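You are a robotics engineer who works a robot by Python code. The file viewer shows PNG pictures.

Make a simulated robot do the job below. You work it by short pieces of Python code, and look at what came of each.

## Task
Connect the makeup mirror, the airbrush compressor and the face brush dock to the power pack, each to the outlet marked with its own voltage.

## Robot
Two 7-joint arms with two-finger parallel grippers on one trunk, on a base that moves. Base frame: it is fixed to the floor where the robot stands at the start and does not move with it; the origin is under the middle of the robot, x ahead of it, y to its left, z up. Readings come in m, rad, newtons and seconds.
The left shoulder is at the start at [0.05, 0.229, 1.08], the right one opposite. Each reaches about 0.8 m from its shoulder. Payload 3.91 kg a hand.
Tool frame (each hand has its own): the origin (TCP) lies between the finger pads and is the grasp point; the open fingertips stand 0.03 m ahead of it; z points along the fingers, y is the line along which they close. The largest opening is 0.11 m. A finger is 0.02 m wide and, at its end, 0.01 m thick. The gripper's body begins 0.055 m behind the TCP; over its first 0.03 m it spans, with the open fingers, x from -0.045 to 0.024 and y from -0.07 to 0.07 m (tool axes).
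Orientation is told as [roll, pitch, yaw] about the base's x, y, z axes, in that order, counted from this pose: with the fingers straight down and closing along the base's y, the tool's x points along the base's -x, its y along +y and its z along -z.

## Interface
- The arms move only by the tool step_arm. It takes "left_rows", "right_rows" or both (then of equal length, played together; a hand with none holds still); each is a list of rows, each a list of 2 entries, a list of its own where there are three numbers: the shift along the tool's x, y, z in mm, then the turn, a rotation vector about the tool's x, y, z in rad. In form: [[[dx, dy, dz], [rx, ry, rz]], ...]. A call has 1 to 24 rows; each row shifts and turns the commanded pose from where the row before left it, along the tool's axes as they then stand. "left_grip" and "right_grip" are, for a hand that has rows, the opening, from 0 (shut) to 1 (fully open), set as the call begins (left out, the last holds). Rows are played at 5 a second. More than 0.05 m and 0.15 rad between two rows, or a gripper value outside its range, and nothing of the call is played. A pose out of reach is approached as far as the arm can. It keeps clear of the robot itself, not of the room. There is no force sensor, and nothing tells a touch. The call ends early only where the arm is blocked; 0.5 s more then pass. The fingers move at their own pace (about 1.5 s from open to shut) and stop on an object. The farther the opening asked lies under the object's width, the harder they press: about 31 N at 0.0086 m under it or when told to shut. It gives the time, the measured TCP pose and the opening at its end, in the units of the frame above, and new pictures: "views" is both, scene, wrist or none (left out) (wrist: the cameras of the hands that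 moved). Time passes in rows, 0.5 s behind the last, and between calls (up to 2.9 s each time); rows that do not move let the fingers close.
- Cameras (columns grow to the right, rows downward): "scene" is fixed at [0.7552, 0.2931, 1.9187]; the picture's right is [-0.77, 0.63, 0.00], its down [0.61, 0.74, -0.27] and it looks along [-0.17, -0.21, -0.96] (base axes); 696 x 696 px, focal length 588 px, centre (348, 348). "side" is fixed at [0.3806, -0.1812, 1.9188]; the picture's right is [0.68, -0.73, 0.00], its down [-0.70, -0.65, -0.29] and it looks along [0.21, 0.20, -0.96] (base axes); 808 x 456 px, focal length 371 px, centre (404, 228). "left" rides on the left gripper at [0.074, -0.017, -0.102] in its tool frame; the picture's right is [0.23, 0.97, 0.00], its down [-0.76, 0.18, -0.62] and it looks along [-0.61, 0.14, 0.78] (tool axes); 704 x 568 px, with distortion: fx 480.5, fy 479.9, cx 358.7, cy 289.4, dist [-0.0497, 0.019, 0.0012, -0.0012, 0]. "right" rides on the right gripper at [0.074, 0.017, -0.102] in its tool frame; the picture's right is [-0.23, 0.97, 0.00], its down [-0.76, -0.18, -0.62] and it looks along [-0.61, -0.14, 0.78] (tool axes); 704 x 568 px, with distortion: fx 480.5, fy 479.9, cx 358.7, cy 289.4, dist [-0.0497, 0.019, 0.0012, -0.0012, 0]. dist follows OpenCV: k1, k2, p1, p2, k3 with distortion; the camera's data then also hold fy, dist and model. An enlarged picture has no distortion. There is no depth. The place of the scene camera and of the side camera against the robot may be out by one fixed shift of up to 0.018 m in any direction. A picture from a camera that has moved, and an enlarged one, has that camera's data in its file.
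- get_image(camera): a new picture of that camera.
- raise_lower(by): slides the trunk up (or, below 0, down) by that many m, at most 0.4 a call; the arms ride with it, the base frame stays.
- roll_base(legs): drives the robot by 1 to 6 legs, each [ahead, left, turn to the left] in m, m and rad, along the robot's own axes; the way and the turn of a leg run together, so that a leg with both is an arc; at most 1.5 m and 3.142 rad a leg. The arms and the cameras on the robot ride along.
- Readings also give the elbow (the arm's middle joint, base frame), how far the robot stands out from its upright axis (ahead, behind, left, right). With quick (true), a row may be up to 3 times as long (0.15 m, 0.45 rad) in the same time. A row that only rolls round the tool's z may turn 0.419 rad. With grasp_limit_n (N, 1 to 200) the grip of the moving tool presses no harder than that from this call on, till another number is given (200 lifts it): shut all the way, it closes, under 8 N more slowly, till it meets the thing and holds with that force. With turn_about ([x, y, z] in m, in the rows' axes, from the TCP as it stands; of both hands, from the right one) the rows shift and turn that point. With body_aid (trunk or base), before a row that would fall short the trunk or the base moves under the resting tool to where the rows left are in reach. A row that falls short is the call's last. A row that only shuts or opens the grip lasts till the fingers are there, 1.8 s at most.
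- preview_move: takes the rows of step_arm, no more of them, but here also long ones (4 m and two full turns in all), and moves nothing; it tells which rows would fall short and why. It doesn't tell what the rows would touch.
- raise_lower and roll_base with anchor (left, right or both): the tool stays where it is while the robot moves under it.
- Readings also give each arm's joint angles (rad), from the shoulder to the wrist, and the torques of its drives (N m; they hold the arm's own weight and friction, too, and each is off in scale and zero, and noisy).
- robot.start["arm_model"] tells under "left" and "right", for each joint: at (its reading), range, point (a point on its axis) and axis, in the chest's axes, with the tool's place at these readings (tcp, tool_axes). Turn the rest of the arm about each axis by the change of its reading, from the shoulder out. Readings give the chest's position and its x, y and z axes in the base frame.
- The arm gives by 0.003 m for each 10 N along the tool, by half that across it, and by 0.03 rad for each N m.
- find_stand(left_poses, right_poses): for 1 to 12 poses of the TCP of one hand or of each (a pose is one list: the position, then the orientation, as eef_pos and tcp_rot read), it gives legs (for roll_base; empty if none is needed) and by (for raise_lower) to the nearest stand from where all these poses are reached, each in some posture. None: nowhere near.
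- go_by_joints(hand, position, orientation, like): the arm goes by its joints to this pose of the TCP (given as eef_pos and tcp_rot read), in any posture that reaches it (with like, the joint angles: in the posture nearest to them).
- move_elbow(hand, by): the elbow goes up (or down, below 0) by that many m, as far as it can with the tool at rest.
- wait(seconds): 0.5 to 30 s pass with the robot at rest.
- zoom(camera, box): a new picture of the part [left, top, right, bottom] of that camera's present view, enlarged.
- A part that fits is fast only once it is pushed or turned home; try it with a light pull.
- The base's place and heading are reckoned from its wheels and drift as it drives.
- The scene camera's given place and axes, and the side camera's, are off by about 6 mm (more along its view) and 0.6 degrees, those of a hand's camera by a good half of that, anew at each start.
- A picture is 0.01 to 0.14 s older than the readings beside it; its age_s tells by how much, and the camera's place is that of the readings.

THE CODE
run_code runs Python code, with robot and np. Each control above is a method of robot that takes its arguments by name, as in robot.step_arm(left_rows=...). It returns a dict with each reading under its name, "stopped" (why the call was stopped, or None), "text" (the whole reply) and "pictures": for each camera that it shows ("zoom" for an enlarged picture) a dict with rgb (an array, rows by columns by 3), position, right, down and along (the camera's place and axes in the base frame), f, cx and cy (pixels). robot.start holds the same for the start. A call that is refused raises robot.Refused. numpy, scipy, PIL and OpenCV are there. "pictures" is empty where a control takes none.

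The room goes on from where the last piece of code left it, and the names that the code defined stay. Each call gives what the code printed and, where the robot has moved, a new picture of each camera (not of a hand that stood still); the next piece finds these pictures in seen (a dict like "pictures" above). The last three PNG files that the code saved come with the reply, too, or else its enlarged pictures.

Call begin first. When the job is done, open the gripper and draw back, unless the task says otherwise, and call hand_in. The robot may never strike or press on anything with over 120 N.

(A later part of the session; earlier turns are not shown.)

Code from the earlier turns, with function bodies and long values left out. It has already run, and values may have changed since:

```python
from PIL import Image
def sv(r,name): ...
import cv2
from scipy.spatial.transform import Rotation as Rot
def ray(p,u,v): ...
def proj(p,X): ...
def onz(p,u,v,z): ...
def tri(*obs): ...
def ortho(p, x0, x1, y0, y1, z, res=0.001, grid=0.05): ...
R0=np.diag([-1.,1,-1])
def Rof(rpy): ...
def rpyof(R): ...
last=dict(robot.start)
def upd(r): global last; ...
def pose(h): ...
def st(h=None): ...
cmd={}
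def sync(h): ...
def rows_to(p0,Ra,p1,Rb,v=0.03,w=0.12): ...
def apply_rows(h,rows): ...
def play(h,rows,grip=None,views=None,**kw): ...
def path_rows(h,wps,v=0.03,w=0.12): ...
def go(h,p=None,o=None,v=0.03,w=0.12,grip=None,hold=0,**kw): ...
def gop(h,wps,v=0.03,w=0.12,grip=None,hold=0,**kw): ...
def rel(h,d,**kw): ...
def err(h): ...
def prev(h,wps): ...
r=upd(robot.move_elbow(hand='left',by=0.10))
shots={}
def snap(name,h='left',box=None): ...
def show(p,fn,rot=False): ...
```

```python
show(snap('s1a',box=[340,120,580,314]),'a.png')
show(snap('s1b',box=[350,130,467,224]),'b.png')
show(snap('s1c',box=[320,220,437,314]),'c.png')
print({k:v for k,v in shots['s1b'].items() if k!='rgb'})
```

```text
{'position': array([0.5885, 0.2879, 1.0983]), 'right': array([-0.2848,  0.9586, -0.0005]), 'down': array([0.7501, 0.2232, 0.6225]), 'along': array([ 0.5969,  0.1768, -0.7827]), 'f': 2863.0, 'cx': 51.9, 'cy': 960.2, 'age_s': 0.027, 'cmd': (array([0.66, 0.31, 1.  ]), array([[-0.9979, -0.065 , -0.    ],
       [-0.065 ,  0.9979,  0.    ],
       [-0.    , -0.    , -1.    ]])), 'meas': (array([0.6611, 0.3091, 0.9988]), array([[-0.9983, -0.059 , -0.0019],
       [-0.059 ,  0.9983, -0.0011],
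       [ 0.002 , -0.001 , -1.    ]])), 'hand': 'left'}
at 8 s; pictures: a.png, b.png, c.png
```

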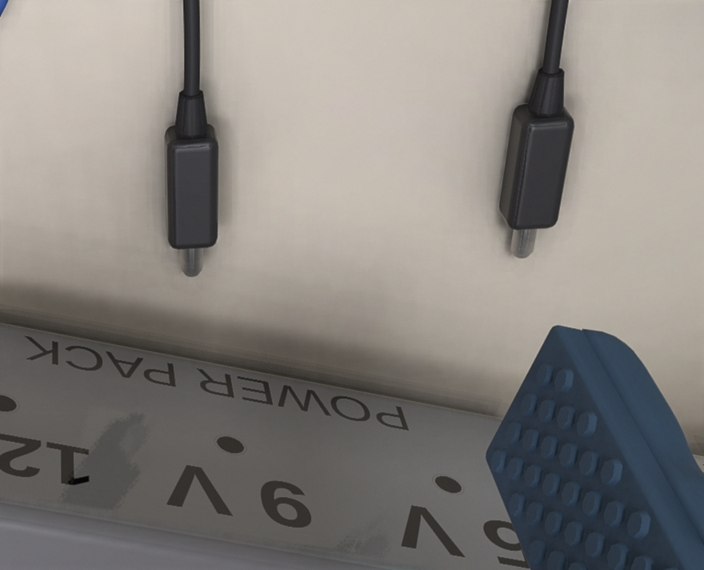

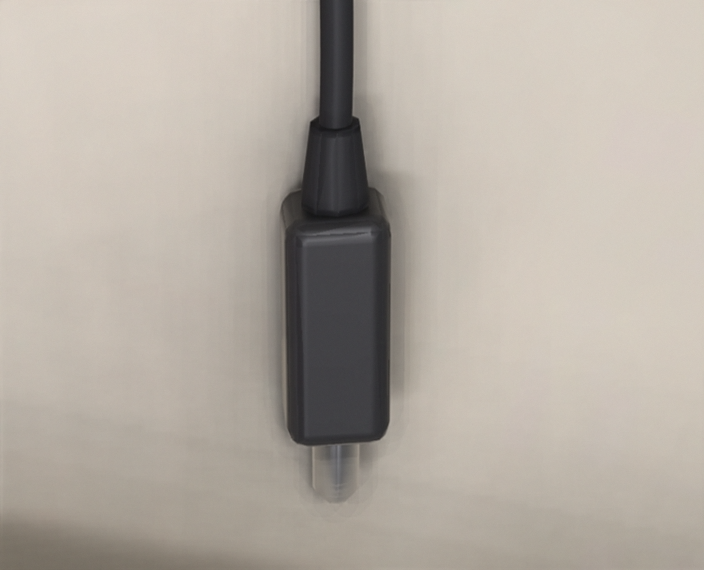

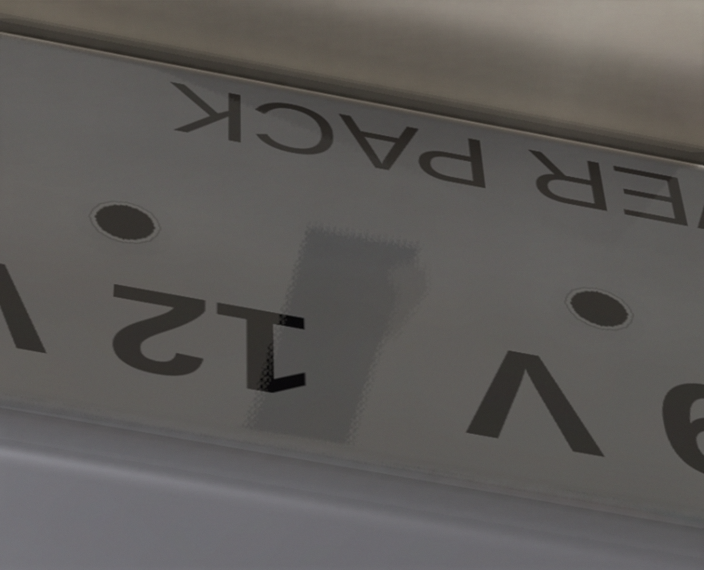

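```python
print(tri((shots['s0'],*proj(shots['s0'],[0.76,0.33,0.84])),(shots['s1'],341,257)))
H0={k:onz(shots['s1'],u,v,0.84) for k,(u,v) in dict(p12=(341,257),p9=(420,270),p5=(497,284),mir=(633,310)).items()}
print(H0)
show(shots['s0'],'a.png')
go('left',[0.67,0.33,0.92],[0,0,0.065],hold=2); st('left'); print(err('left'))
show(snap('s2'),'b.png')
go('left',[0.66,0.30,0.93],[0,-0.35,0.5],hold=2); st('left'); print(err('left'))
show(snap('s3'),'c.png')
```

```text
(array([0.7342, 0.3209, 0.8812]), [0.0007, 0.0007])
{'p12': array([0.7629, 0.3275, 0.84  ]), 'p9': array([0.758 , 0.3807, 0.84  ]), 'p5': array([0.7539, 0.4356, 0.84  ]), 'mir': array([0.747 , 0.5417, 0.84  ])}
left [0.6736, 0.3289, 0.9187] [0.0, -0.001, 0.061] op 0.1101 elb [0.4671, 0.5149, 1.2256] q [1.82, 0.819, -2.15, 1.7, -1.44, 1.161, -2.271]
base [0.1982, 0.0742, -0.001] chest [0.1953, 0.0731, 1.1797] out [0.524, 0.295, 0.517, 0.502] t 9.3
(array([ 3.6, -1.1, -1.3]), array([ 0.0001, -0.001 , -0.004 ]))
left [0.6625, 0.2997, 0.9305] [-0.001, -0.351, 0.5] op 0.1101 elb [0.4727, 0.5098, 1.2312] q [1.838, 0.789, -2.145, 1.986, -1.923, 1.199, -1.349]
base [0.1983, 0.0742, -0.001] chest [0.1954, 0.0734, 1.1798] out [0.513, 0.295, 0.508, 0.502] t 10.9
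(array([ 2.5, -0.3,  0.5]), array([-0.0003, -0.0013, -0.0003]))
at 11 s; pictures: scene, left, side, a.png, b.png, c.png
```

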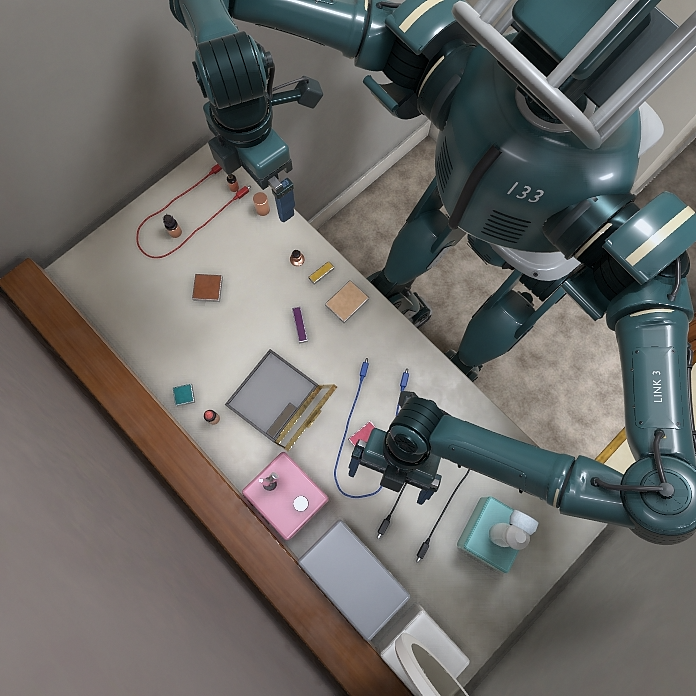

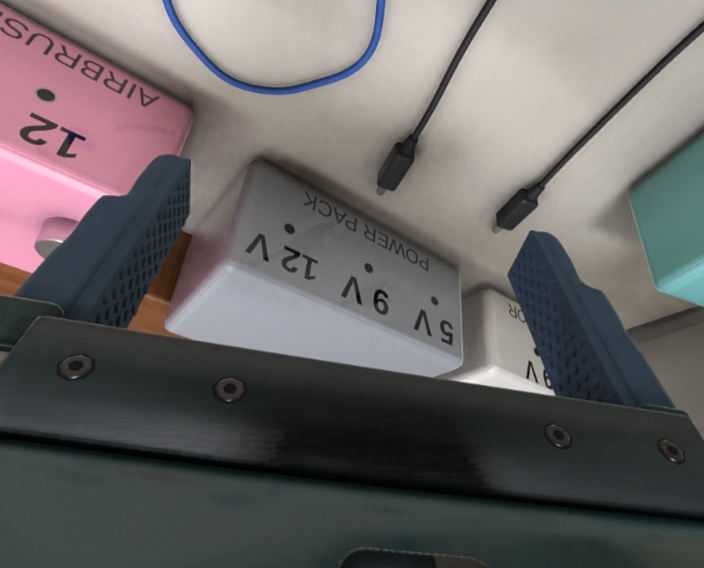

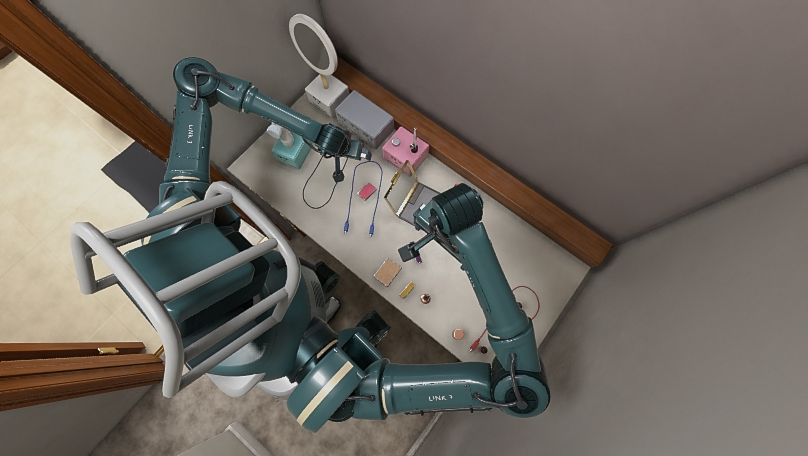

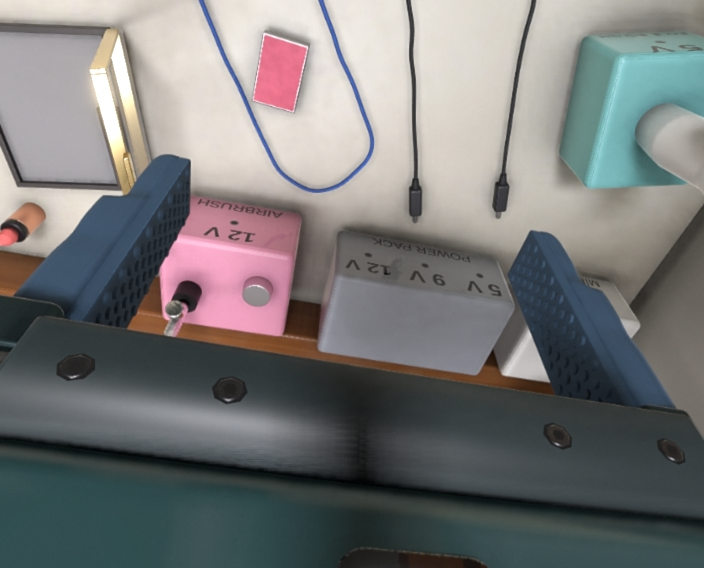

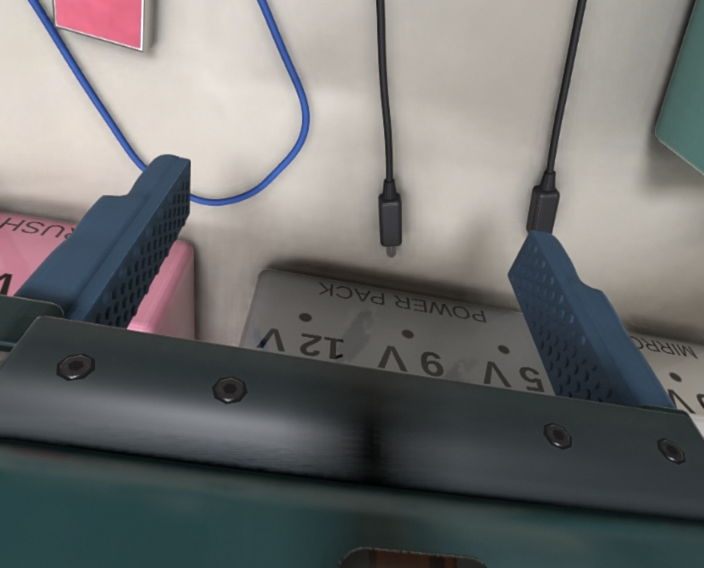

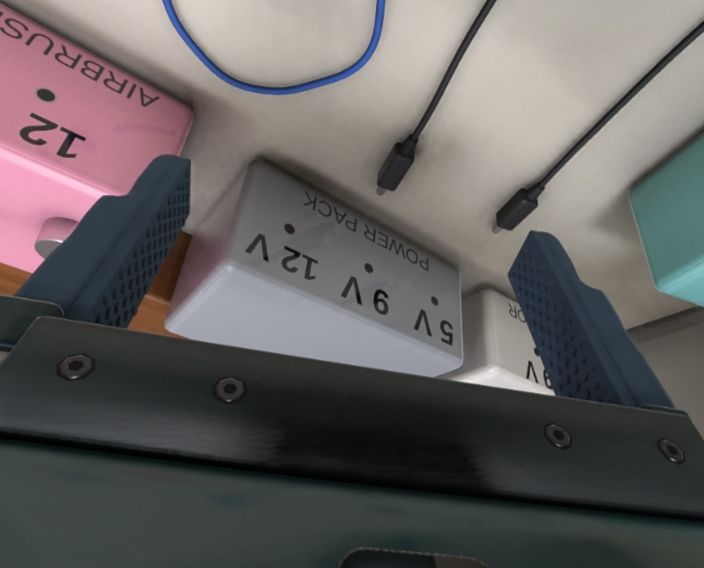

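```python
def blob(p,uv,rad):
    g=cv2.cvtColor(p['rgb'],cv2.COLOR_RGB2GRAY).astype(np.float32)
    u,v=uv;Hh,W=g.shape
    R=int(rad*2.2+3)
    if not(R<u<W-R-1 and R<v<Hh-R-1): return None
    for it in range(3):
        ui,vi=int(round(u)),int(round(v))
        if not(R<ui<W-R-1 and R<vi<Hh-R-1): return None
        w=g[vi-R:vi+R+1,ui-R:ui+R+1]
        yy,xx=np.mgrid[-R:R+1,-R:R+1]
        bg=np.percentile(w,65); ws=cv2.GaussianBlur(w,(0,0),max(0.6,rad/4))
        lo=ws[np.hypot(xx,yy)<rad*1.2+1].min()
        if bg-lo<10: return None
        m=(w<(bg+lo)/2).astype(np.uint8)
        n,lab,stt,cen=cv2.connectedComponentsWithStats(m)
        if n<2: return None
        c=[i for i in range(1,n) if stt[i,4]>0.5*rad*rad]
        if not c: return None
        i=min(c,key=lambda i:np.hypot(*(cen[i]-R)))
        mm=cv2.dilate((lab==i).astype(np.uint8),np.ones((3,3)))>0
        wt=np.clip((bg-w)/(bg-lo),0,1)*mm
        u=ui+(wt*xx).sum()/wt.sum();v=vi+(wt*yy).sum()/wt.sum()
    return np.array([u,v]),wt.sum()
views=[([0.66,0.36,0.97],[0,-0.25,-0.45]),([0.66,0.34,1.03],[0,-0.1,-0.9]),([0.64,0.27,1.0],[0,-0.3,0.1]),([0.66,0.27,1.0],[0,-0.1,1.0]),([0.70,0.33,0.98],[0,0.15,0.3]),([0.66,0.34,0.92],[0,-0.45,0.065])]
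ims=[]
for i,(p,o) in enumerate(views):
    go('left',p,o,hold=2); print(i,err('left'),last['left_elbow'],last['stands out'])
    ims.append(snap('s%d'%(i+4))['rgb'])
show(np.hstack(ims[:2]),'a.png');show(np.hstack(ims[2:4]),'b.png');show(np.hstack(ims[4:]),'c.png')
```

```text
0 (array([-0.7, -0.5, -1.4]), array([-0.0044, -0.0046, -0.0045])) [0.3929, 0.5682, 1.2296] [0.507, 0.295, 0.569, 0.502]
DEVIATION [-0.0003  0.0082 -0.0327] [-0.0481 -0.0653  0.2375] time_s: 13.9
left_eef_pos: [0.6597, 0.3482, 0.9973]
left_tcp_rot: [0.012, -0.18, -0.664]
left_opening: 0.1101
left_joint angles: [1.707, 1.096, -1.705, 1.887, -1.55, 1.363, -3.009]
left_joint torques: [16.22, -2.48, 6.24, -0.47, -0.18, -0.14, 0.36]
left_elbow: [0.4072, 0.5677, 1.1932]
left hand out of reach, approached as far as the arm can: row 3 (row 3: joint 7 at its end (1 is at the shoulder); short by 0.013 m and 0.105 rad)
right_eef_pos: [0.5661, -0.1172, 1.217]
right_tcp_rot: [0.001, 0.0, -0.005]
right_opening: 0.11
right_joint angles: [1.953, 0.777, -1.264, 1.854, -1.107, 2.019, -1.913]
right_joint torques: [9.53, -0.82, 4.55, -1.63, -0.05, -0.05, 0.03]
right_elbow: [0.46, -0.3596, 1.2707]
left joints allow a turn about the tool's z of: [0.0, -5.934]
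trunk travel left (down, up): [-0.399, 0.104]
robot x, y, heading: [0.1983, 0.0742, -0.001]
stands out: [0.514, 0.295, 0.56, 0.5]
chest position: [0.1955, 0.0724, 1.1751]
chest axes: [[1.0, -0.005, 0.0002], [0.005, 1.0, 0.0002], [-0.0002, -0.0002, 1.0]]
Traceback (most recent call last):
  File "code10", line 28, in <module>
    go('left',p,o,hold=2); print(i,err('left'),last['left_elbow'],last['stands out'])
    ~~^^^^^^^^^^^^^^^^^^^
  File "code6", line 43, in go
    return play(h,rows,grip,**kw)
  File "code6", line 32, in play
    print('DEVIATION',e,er,r['text']); raise RuntimeError('deviation')
                                       ^^^^^^^^^^^^^^^^^^^^^^^^^^^^^^^
RuntimeError: deviation
at 14 s; pictures: scene, left, side
```

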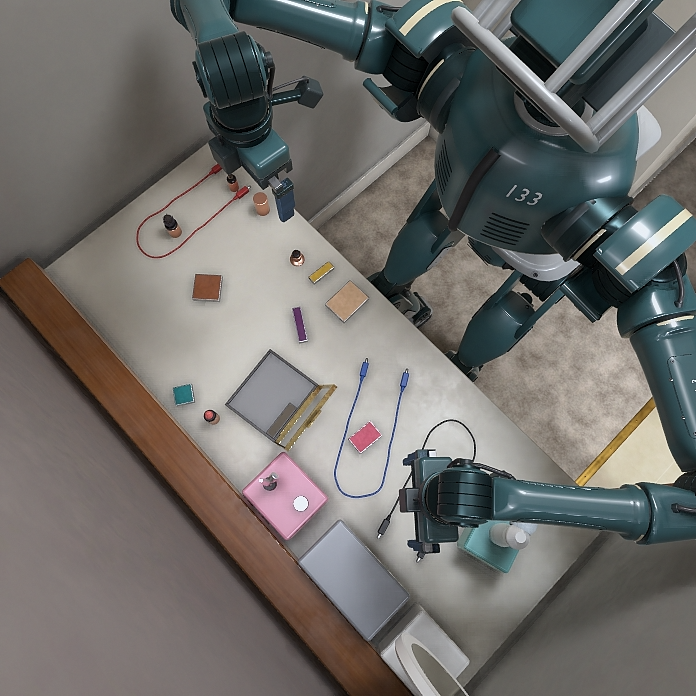

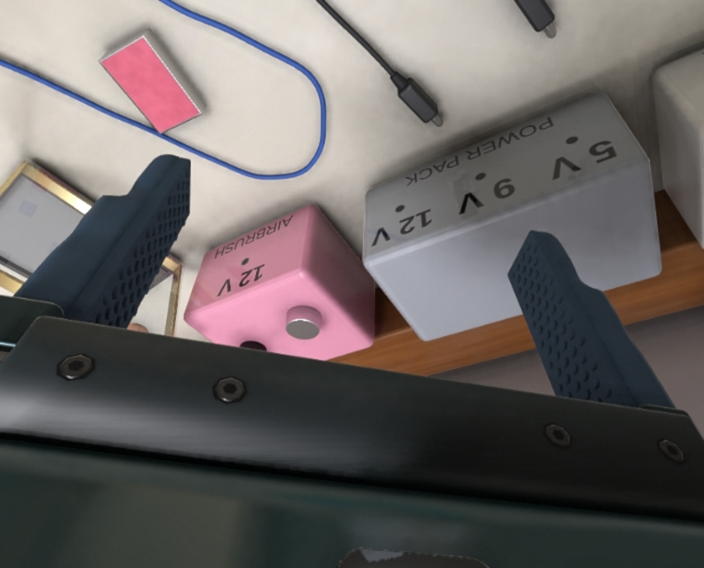

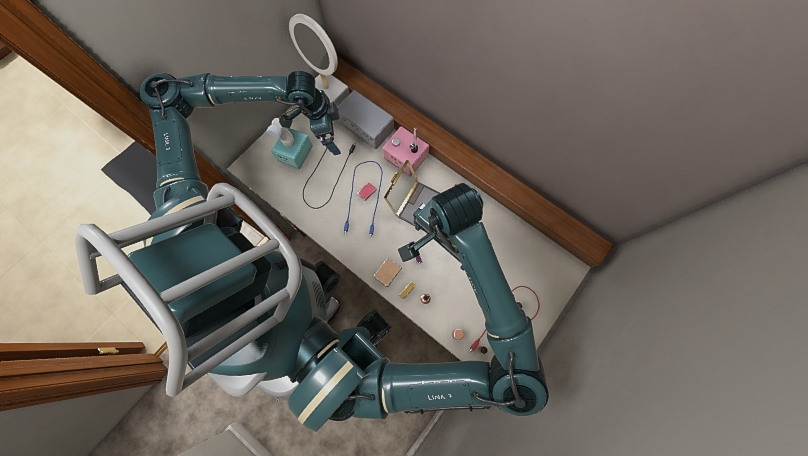

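```python
sync('left'); snap('s5'); shots['s5']['cmd']=None
r=robot.step_arm(left_rows=[[[0,0,0],[0,0,0.1]]]*0+[[[0,0,0],[0,0,-0.1]]]); upd(r); st('left'); sync('left')
ims=[shots['s4']['rgb']]
for i,(p,o) in enumerate(views[2:]):
    go('left',p,o,hold=2); print(i,err('left'),last['left_elbow'],last['stands out'])
    ims.append(snap('s%d'%(i+6))['rgb'])
show(np.hstack(ims[:2]),'a.png');show(np.hstack(ims[2:4]),'b.png');show(ims[4],'c.png')
```

```text
left [0.6607, 0.3488, 0.9979] [-0.002, -0.181, -0.564] op 0.1101 elb [0.4067, 0.5674, 1.1929] q [1.705, 1.089, -1.702, 1.885, -1.555, 1.367, -2.908]
base [0.1982, 0.0742, -0.001] chest [0.1967, 0.0747, 1.1737] out [0.51, 0.295, 0.559, 0.501] t 14.6
0 (array([-0.4, -2.9,  1.2]), array([-0.0034,  0.0047, -0.0009])) [0.4546, 0.5345, 1.2031] [0.47, 0.295, 0.523, 0.501]
1 (array([ 0.2, -0.8,  1.6]), array([-0.0067,  0.0043, -0.002 ])) [0.4817, 0.5042, 1.2007] [0.528, 0.295, 0.495, 0.501]
2 (array([-0.9, -0.4, -0.7]), array([-0.0087,  0.0015, -0.0008])) [0.4795, 0.5091, 1.1824] [0.581, 0.295, 0.501, 0.502]
3 (array([-0.2, -1.9, -0.3]), array([-0.0038,  0.0028, -0.0047])) [0.4051, 0.5678, 1.161] [0.488, 0.295, 0.561, 0.502]
at 22 s; pictures: scene, left, side, a.png, b.png, c.png
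```

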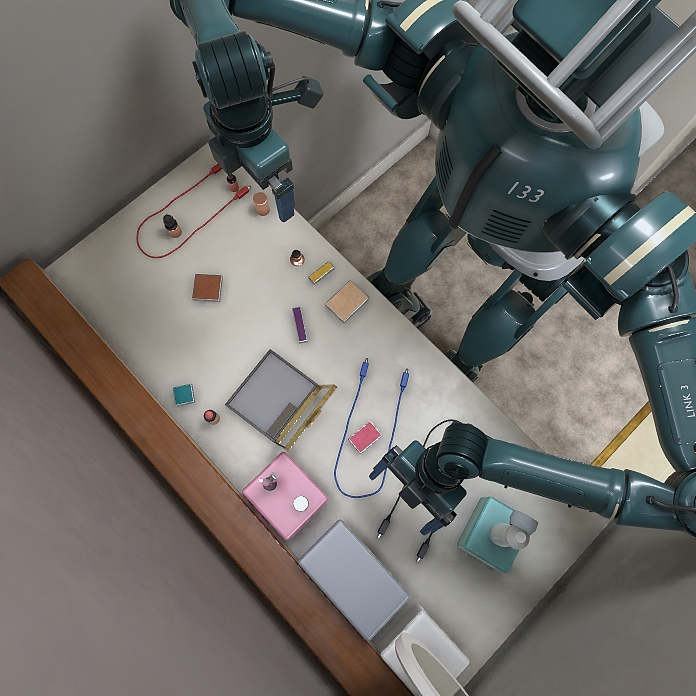

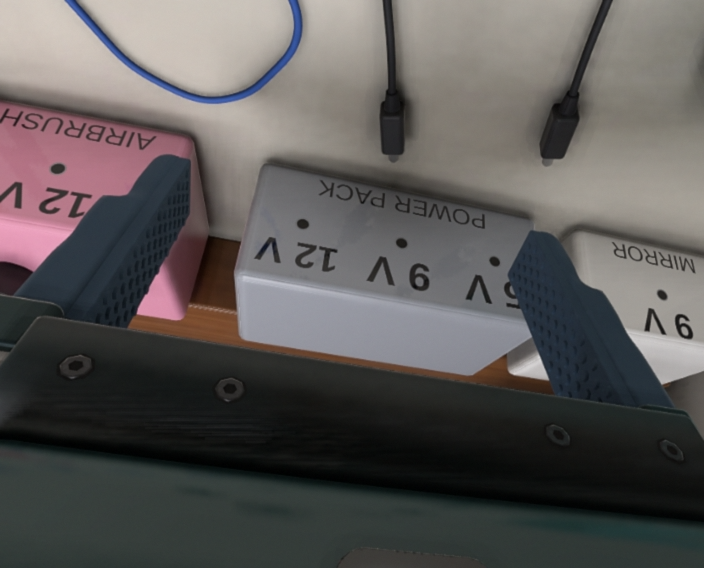

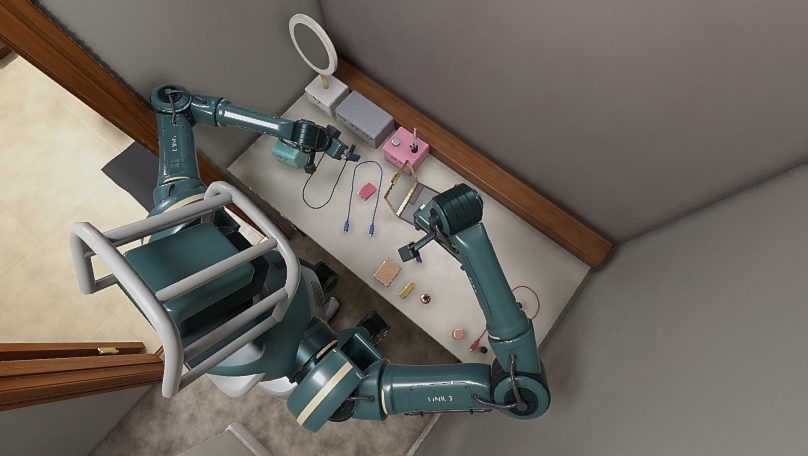

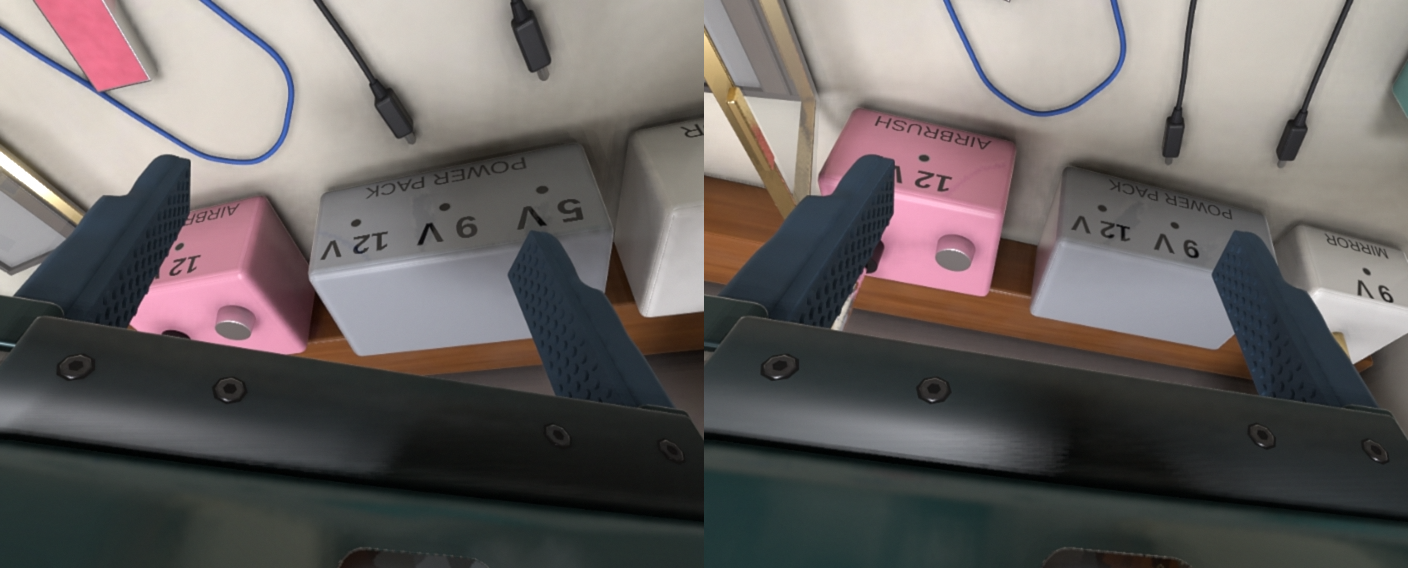

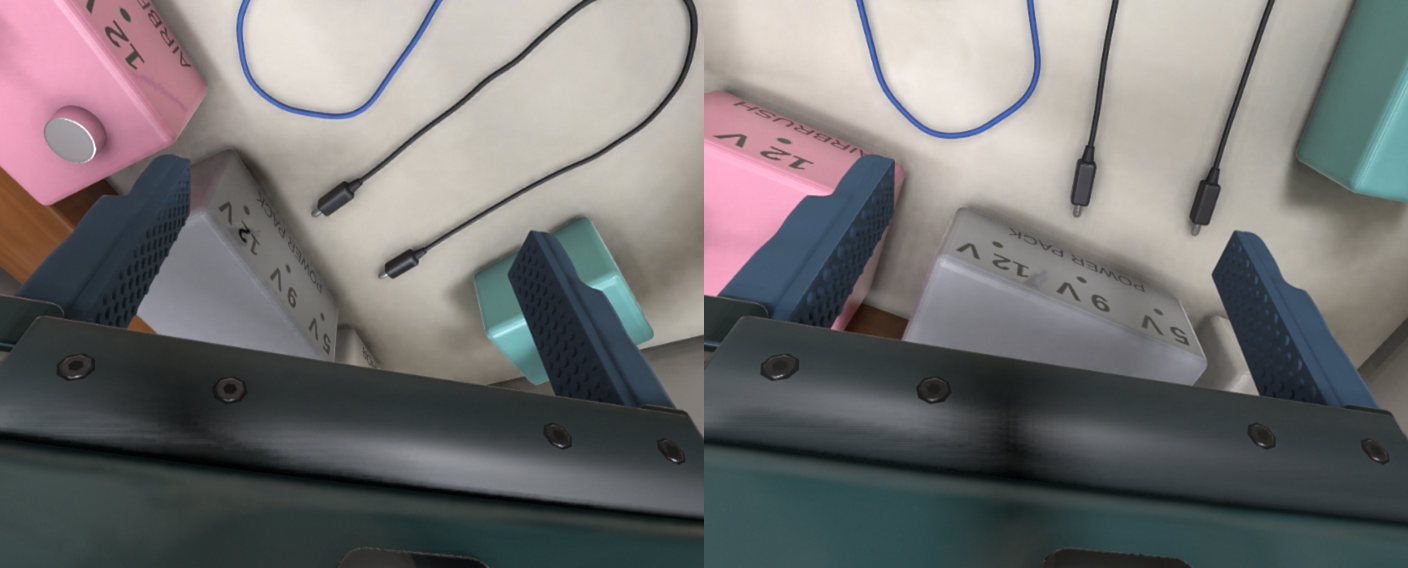

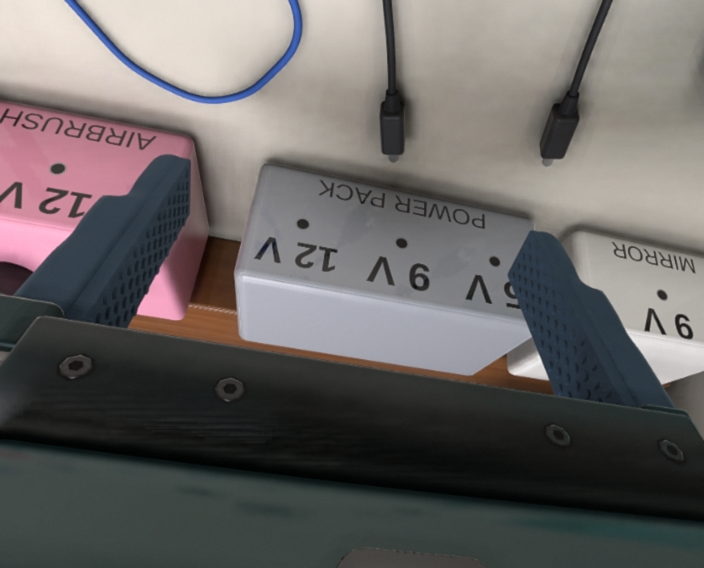

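```python
from scipy.optimize import least_squares
O={'s0':dict(air=(234,222),p12=(368,255),p9=(425,266),p5=(479,276),knob=(258,293),tR=(415,221),tL=(498,217),k1=(264,33),k2=(308,47),k3=(294,111),k4=(253,101)),
's1':dict(p12=(341,257),p9=(420,270),p5=(497,284),mir=(633,310),knob=(179,314),tR=(406,211),tL=(519,206),k4=(167,33),k3=(228,49)),
's2':dict(p12=(306,317),p9=(407,334),p5=(503,350),mir=(676,377),tR=(391,256),k4=(55,25),k3=(142,50)),
's3':dict(air=(45,95),p12=(290,229),p9=(369,268),p5=(434,300),tR=(379,194),tL=(495,232)),
's4':dict(air=(179,246),p12=(356,222),p9=(445,207),p5=(542,189),knob=(233,329),tR=(413,142),tL=(545,80),k4=(97,91),k3=(151,78)),
's5':dict(air=(245,261),p12=(401,208),p9=(480,176),p5=(572,140),knob=(301,329),tR=(440,124),tL=(552,36),k1=(100,61),k2=(143,34),k3=(200,112),k4=(162,133)),
's6':dict(air=(220,158),p12=(398,208),p9=(471,225),mir=(663,272),knob=(249,258),tR=(465,164),tL=(577,166)),
's7':dict(air=(125,14),p12=(247,211),p9=(288,268),p5=(323,316),knob=(69,141),tR=(313,215),tL=(379,277)),
's8':dict(air=(81,141),p12=(293,245),p9=(378,280),p5=(454,311),tR=(372,217),tL=(491,234)),
's9':dict(air=(58,168),p12=(303,224),p9=(402,243),p5=(495,261),mir=(662,295),tR=(394,162),tL=(547,165))}
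holes=['air','p12','p9','p5','mir','dock']
OB=[]
for s in O:
    for k,uv in O[s].items():
        sg=1.0
        if k in holes:
            b=blob(shots[s],uv,4)
            if b is not None and np.hypot(*(b[0]-uv))<2: uv=b[0];sg=0.25
            else: print('noblob',s,k,b)
        OB.append((s,k,np.array(uv,float),sg))
def camR(p): return np.stack([p['right'],p['down'],p['along']],1)
# nominal mount from pictures
def mount(p):
    t,R=p['meas']; return R.T@(p['position']-t), R.T@camR(p)
ms=[mount(shots[s]) for s in O]
print(np.array([m[0] for m in ms]).mean(0),np.array([m[0] for m in ms]).std(0))
M0={'left':(np.mean([m[0] for m in ms],0),Rot.from_matrix([m[1] for m in ms]).mean().as_matrix())}
def mkcam(p,t,R,M):
    q=dict(p);q['position']=t+R@M[0];C=R@M[1];q['right'],q['down'],q['along']=C.T;return q
def BA(OB,hand='left',M=None,msig=(0.0035,0.006),psig=(0.001,0.002),fixed={},verbose=True):
    M=M or M0[hand]
    sn=sorted(set(o[0] for o in OB));kn=sorted(set(o[1] for o in OB)-set(fixed))
    X0=[tri(*[(mkcam(shots[s],*shots[s]['meas'],M),*uv) for s,kk,uv,_ in OB if kk==k])[0] for k in kn]
    def unpack(x):
        Mx=(M[0]+x[:3],Rot.from_rotvec(x[3:6]).as_matrix()@M[1])
        ps=x[6:6+6*len(sn)].reshape(-1,6);X=dict(zip(kn,x[6+6*len(sn):].reshape(-1,3)));X.update(fixed)
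        cams={s:mkcam(shots[s],shots[s]['meas'][0]+d[:3],Rot.from_rotvec(d[3:]).as_matrix()@shots[s]['meas'][1],Mx) for s,d in zip(sn,ps)}
        return Mx,ps,X,cams
    def f(x):
        Mx,ps,X,cams=unpack(x)
        r=[x[:3]/msig[0],x[3:6]/msig[1],(ps[:,:3]/psig[0]).ravel(),(ps[:,3:]/psig[1]).ravel()]
        r+=[(proj(cams[s],X[k])-uv)/sg for s,k,uv,sg in OB]
        return np.concatenate(r)
    x0=np.concatenate([np.zeros(6+6*len(sn)),np.ravel(X0)])
    res=least_squares(f,x0,loss='soft_l1',x_scale=0.001)
    Mx,ps,X,cams=unpack(res.x)
    sd_=np.sqrt(np.diag(np.linalg.inv(res.jac.T@res.jac)))
    if verbose:
        print('mount',res.x[:6],'sd',sd_[:6]); 
        for s,d in zip(sn,ps): print(s,d*1000)
        for i,k in enumerate(kn): print(k,X[k],sd_[6+6*len(sn)+3*i:][:3]*1000)
        e=np.array([np.hypot(*(proj(cams[s],X[k])-uv)) for s,k,uv,sg in OB]);sgs=np.array([o[3] for o in OB])
        print('rms',[ (g,np.sqrt((e[sgs==g]**2).mean())) for g in set(sgs)], e.max())
    return Mx,X,cams
ML,XP,cams=BA(OB)
for s in O:
    if shots[s]['cmd'] is not None:
        t,R=shots[s]['cmd'];c=mkcam(shots[s],t,R,ML)
        print(s,'true-cmd',(cams[s]['position']-c['position'])*1000,Rot.from_matrix(camR(cams[s])@camR(c).T).as_rotvec()*1000)
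```

```text
noblob s1 p5 (array([494.2896, 284.2713]), np.float32(36.48566))
[ 0.0744 -0.0169 -0.1005] [0.0008 0.0006 0.0008]
mount [ 0.0047 -0.0022 -0.0061 -0.0052 -0.0002  0.0045] sd [0.0014 0.0014 0.0022 0.0033 0.0024 0.0044]
s0 [ 0.2474  0.2295 -0.2017  0.2571 -0.1569 -0.2367]
s1 [ 0.2729 -0.1282 -0.3646 -0.8481  0.0591 -0.057 ]
s2 [-0.5936 -0.2295 -0.3869 -0.2162  0.0652 -0.4979]
s3 [-0.1599 -0.4532 -0.2019 -0.4328  0.1625  0.0123]
s4 [ 0.928   0.0237  0.1351  0.1707 -0.4037  0.5967]
s5 [-0.6775  0.8667  0.7393  0.1698  0.3544  0.0731]
s6 [-0.0358  0.6327  0.1003  1.0352 -0.0864  0.5858]
s7 [ 0.0737 -0.0757 -0.0759  0.064   0.0036  0.4831]
s8 [ 0.3767 -0.1754 -0.2917 -0.3052 -0.1291 -0.579 ]
s9 [-0.3671 -0.4696  0.8042  0.3964 -0.2107 -0.2594]
air [0.7621 0.2022 0.84  ] [1.0028 1.2057 2.1654]
k1 [0.6109 0.1984 0.8088] [1.2662 1.5373 2.9869]
k2 [0.6107 0.2325 0.8089] [1.2291 1.4285 3.0381]
k3 [0.6625 0.2322 0.8093] [1.1487 1.256  2.7483]
k4 [0.6624 0.1986 0.8107] [1.2047 1.4184 2.7511]
knob [0.7996 0.2352 0.8863] [1.4611 1.2477 2.2631]
mir [0.7476 0.5454 0.841 ] [1.4594 2.0401 2.3098]
p12 [0.762  0.3258 0.8403] [0.9106 0.9781 2.1196]
p5 [0.7546 0.4354 0.8408] [1.0628 1.2075 2.1467]
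p9 [0.7583 0.3806 0.8406] [0.9593 1.0383 2.1259]
tL [0.7075 0.4404 0.8068] [1.1321 1.2958 2.3742]
tR [0.7352 0.3659 0.8059] [1.05   1.0408 2.3461]
rms [(np.float64(0.25), np.float64(0.0568334711001699)), (np.float64(1.0), np.float64(1.0605075380571864))] 2.775767546272833
s0 true-cmd [ 0.9287 -0.4428  1.676 ] [-1.8643  1.714  -4.2347]
s1 true-cmd [ 1.4406 -0.3477 -1.3629] [-1.9703  1.9908 -6.0568]
s2 true-cmd [ 2.7988 -0.9632 -1.7559] [-0.1536 -0.9333 -4.4978]
s3 true-cmd [ 2.2319 -0.6673  0.2497] [-0.7777 -1.1654 -0.3307]
s4 true-cmd [-0.0761  0.2683 -1.8838] [-4.1895 -4.9563 -3.9051]
s6 true-cmd [-0.0822 -2.0544  1.8496] [-2.3192  4.6017 -0.2913]
s7 true-cmd [ 0.5711 -0.1706  2.2304] [-6.6645  4.3311 -1.5167]
s8 true-cmd [-0.4123  0.5596 -0.5917] [-9.0399  1.3665 -1.3685]
s9 true-cmd [-0.5408 -1.5806  0.8901] [-3.3903  2.556  -4.9937]
at 22 s; pictures: none, as the robot has not moved
```

```python
for s in O:
    c=shots[s]
    print(s,'true-given (cam axes)',camR(c).T@(cams[s]['position']-c['position'])*1000,Rot.from_matrix(camR(c).T@camR(cams[s])).as_rotvec()*1000, mount(c)[0]*1000, Rot.from_matrix(mount(c)[1]@M0['left'][1].T).as_rotvec()*1000)
for k in ['s1','s1a','s1b','s1c']: print(shots[k]['position'],shots[k]['along'])
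show(snap('f1',box=[120,130,237,224]),'a.png');show(snap('f2',box=[480,210,597,304]),'b.png')
for nm,Mx in [('nom',(np.array([0.074,-0.017,-0.102]),M0['left'][1])),('fit',ML)]:
  for f_,sy in (('f1',-1),('f2',1)):
    c=mkcam(shots[f_],np.zeros(3),np.eye(3),Mx)
    print(nm,f_,[proj(c,[x,sy*y,0.03]).round() for x in(0.01,-0.01) for y in (0.055,0.065)])
```

```text
s0 true-given (cam axes) [-1.159   0.5262 -7.1877] [-0.2158  1.1249  6.0588] [  75.1562  -16.8624 -100.4164] [-0.8301 -1.1805  0.6884]
s1 true-given (cam axes) [-1.0199  0.1852 -8.6864] [-0.4441  0.3908  6.513 ] [ 73.9226 -16.9815 -99.3354] [ 0.0288 -0.6139 -0.3036]
s2 true-given (cam axes) [-0.1943 -0.3664 -7.4837] [-2.0628  2.8766  6.9848] [  74.9338  -17.9591 -100.575 ] [1.9424 0.4319 1.3147]
s3 true-given (cam axes) [-1.2344 -0.0303 -8.489 ] [-1.9958  1.8021  7.2013] [ 74.5783 -17.023  -99.919 ] [ 1.3077  0.7945 -0.1386]
s4 true-given (cam axes) [-0.4075 -0.1716 -7.5006] [-1.8087  1.0372  7.4921] [  73.704   -17.291  -100.7117] [ 0.1099  0.0649 -1.2199]
s5 true-given (cam axes) [-1.7272 -0.9475 -7.7314] [-1.9279  1.4704  7.7928] [  74.9623  -15.9055 -102.0645] [ 1.1901  0.7366 -0.7744]
s6 true-given (cam axes) [-0.8357  0.2952 -9.2638] [-0.8502  0.2758  7.2243] [ 73.8507 -16.5435 -99.2099] [-1.5256 -0.5995 -1.2532]
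s7 true-given (cam axes) [-2.1815  0.4686 -6.7857] [-2.5862  0.5538  6.7297] [  75.8726  -16.2684 -100.8971] [-0.1574  1.2529 -0.9128]
s8 true-given (cam axes) [-0.5736 -0.9345 -7.9501] [-0.9945  3.825   5.6578] [  73.3513  -17.502  -100.7051] [ 1.6423 -0.6923  3.0714]
s9 true-given (cam axes) [-1.4707 -0.3206 -8.7957] [-0.5887 -2.0871  5.1854] [  73.8944  -16.805  -100.7841] [-3.7082 -0.1947 -0.4721]
[0.5885 0.2879 1.0983] [ 0.5969  0.1768 -0.7827]
[0.5885 0.2879 1.0983] [ 0.5969  0.1768 -0.7827]
[0.5885 0.2879 1.0983] [ 0.5969  0.1768 -0.7827]
[0.5885 0.2879 1.0983] [ 0.5969  0.1768 -0.7827]
nom f1 [array([357., 121.]), array([143.,  75.]), array([357., 477.]), array([161., 438.])]
nom f2 [array([313.,  93.]), array([482., 130.]), array([159., 383.]), array([317., 414.])]
fit f1 [array([417., 191.]), array([214., 150.]), array([415., 526.]), array([228., 491.])]
fit f2 [array([279., 125.]), array([441., 158.]), array([135., 400.]), array([287., 429.])]
at 22 s; pictures: a.png, b.png
```

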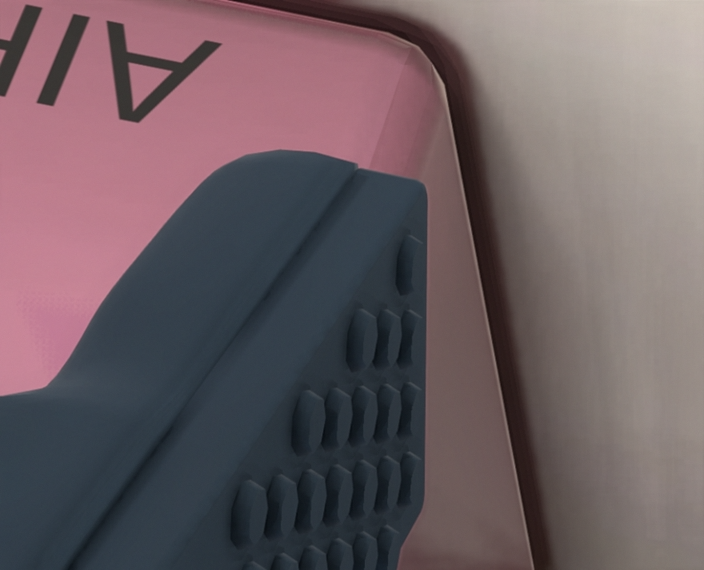

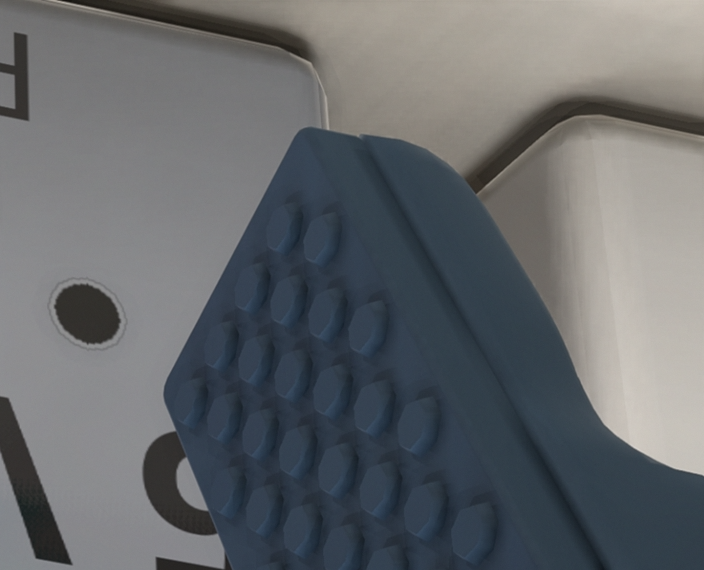

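```python
def avgpose(p):
    h=p['hand'];t,R=p['meas'];Mn=MN[h]
    R2=camR(p)@Mn[1].T; t2=p['position']-R2@Mn[0]
    Rm=Rot.from_matrix([R,R2]).mean().as_matrix()
    tc=((t+R@Mn[0])+p['position'])/2
    return tc-Rm@Mn[0],Rm
MN={'left':(M0['left'][0].copy(),M0['left'][1].copy())}
# refine with fingertip corners (tool-fixed)
TIPS=[('f1',[0.0096,-0.0557,0.0298],(427,182)),('f1',[-0.0096,-0.0557,0.0298],(425,503)),('f2',[0.0096,0.0557,0.0298],(303,126)),('f2',[-0.0096,0.0557,0.0298],(162,393))]
def BA2(OB,TIPS,M,msig=(0.006,0.008),psig=(0.0006,0.0013),fixed={},verbose=True):
    sn=sorted(set(o[0] for o in OB));kn=sorted(set(o[1] for o in OB)-set(fixed))
    P={s:avgpose(shots[s]) for s in sn}
    X0=[tri(*[(mkcam(shots[s],*P[s],M),*uv) for s,kk,uv,_ in OB if kk==k])[0] for k in kn]
    def unpack(x):
        Mx=(M[0]+x[:3],Rot.from_rotvec(x[3:6]).as_matrix()@M[1])
        ps=x[6:6+6*len(sn)].reshape(-1,6);X=dict(zip(kn,x[6+6*len(sn):].reshape(-1,3)));X.update(fixed)
        cams={s:mkcam(shots[s],P[s][0]+d[:3],Rot.from_rotvec(d[3:]).as_matrix()@P[s][1],Mx) for s,d in zip(sn,ps)}
        return Mx,ps,X,cams
    def f(x):
        Mx,ps,X,cams=unpack(x)
        r=[x[:3]/msig[0],x[3:6]/msig[1],(ps[:,:3]/psig[0]).ravel(),(ps[:,3:]/psig[1]).ravel()]
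        r+=[(proj(cams[s],X[k])-uv)/sg for s,k,uv,sg in OB]
        r+=[(proj(mkcam(shots[s],np.zeros(3),np.eye(3),Mx),Xt)-uv)/8 for s,Xt,uv in TIPS]
        return np.concatenate(r)
    x0=np.concatenate([np.zeros(6+6*len(sn)),np.ravel(X0)])
    res=least_squares(f,x0,loss='soft_l1',x_scale=0.001)
    Mx,ps,X,cams=unpack(res.x)
    sd_=np.sqrt(np.diag(np.linalg.inv(res.jac.T@res.jac)))
    if verbose:
        print('mount',Mx[0],res.x[:6],'sd',sd_[:6]); print('pose resid rms',ps.std(0)*1000)
        for i,k in enumerate(kn): print(k,X[k],sd_[6+6*len(sn)+3*i:][:3]*1000)
        if TIPS: print('tip res',f(res.x)[-2*len(TIPS):]*8)
    return Mx,X,cams
ML,XP,cams=BA2(OB,TIPS,M0['left'])
MT={'left':ML}
def cam(name):
    p=shots[name]
    return mkcam(p,*avgpose(p),MT[p['hand']]) if p['hand'] in MT else p
go('left',[0.62,0.28,1.05],[0,-0.7,0.75],hold=1); st('left')
show(snap('m1'),'a.png')
show(snap('m1s','scene',[360,470,600,696]),'b.png')
show(snap('m1d','side',[240,0,400,180]),'c.png')
```

```text
mount [ 0.0787 -0.0202 -0.1076] [ 0.0042 -0.0033 -0.0071 -0.0044  0.0001  0.0019] sd [0.0004 0.0005 0.0006 0.0022 0.0018 0.0028]
pose resid rms [0.5176 0.36   0.2606 0.4055 0.2152 0.2239]
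air [0.7628 0.2014 0.8411] [0.627  0.5356 0.823 ]
k1 [0.6114 0.1972 0.8101] [0.74   1.0436 2.0059]
k2 [0.6111 0.2313 0.8101] [0.7201 0.9752 2.109 ]
k3 [0.663  0.2311 0.8105] [0.7754 0.7367 1.7579]
k4 [0.6629 0.1975 0.812 ] [0.812  0.8955 1.7936]
knob [0.8002 0.2346 0.8873] [1.2255 0.6485 1.1697]
mir [0.7476 0.5449 0.8413] [0.9891 1.3174 1.0634]
p12 [0.7624 0.325  0.8412] [0.5718 0.4259 0.7589]
p5 [0.7549 0.4348 0.8413] [0.6684 0.6155 0.8213]
p9 [0.7587 0.3798 0.8413] [0.602  0.4903 0.775 ]
tL [0.7078 0.4397 0.8072] [0.7722 0.7728 1.1843]
tR [0.7356 0.365  0.8065] [0.7668 0.5619 1.1653]
tip res [ 0.203   1.7534 -1.7768  2.6714 -2.2683  0.2799 -1.1169 -3.1929]
left [0.6209, 0.2794, 1.0497] [-0.004, -0.701, 0.754] op 0.1101 elb [0.4888, 0.4932, 1.2192] q [1.735, 0.73, -1.696, 2.236, -2.047, 1.911, -0.965]
base [0.1983, 0.0743, -0.001] chest [0.1957, 0.0714, 1.1828] out [0.488, 0.295, 0.483, 0.502] t 24.2
at 24 s; pictures: scene, left, side, a.png, b.png, c.png
```

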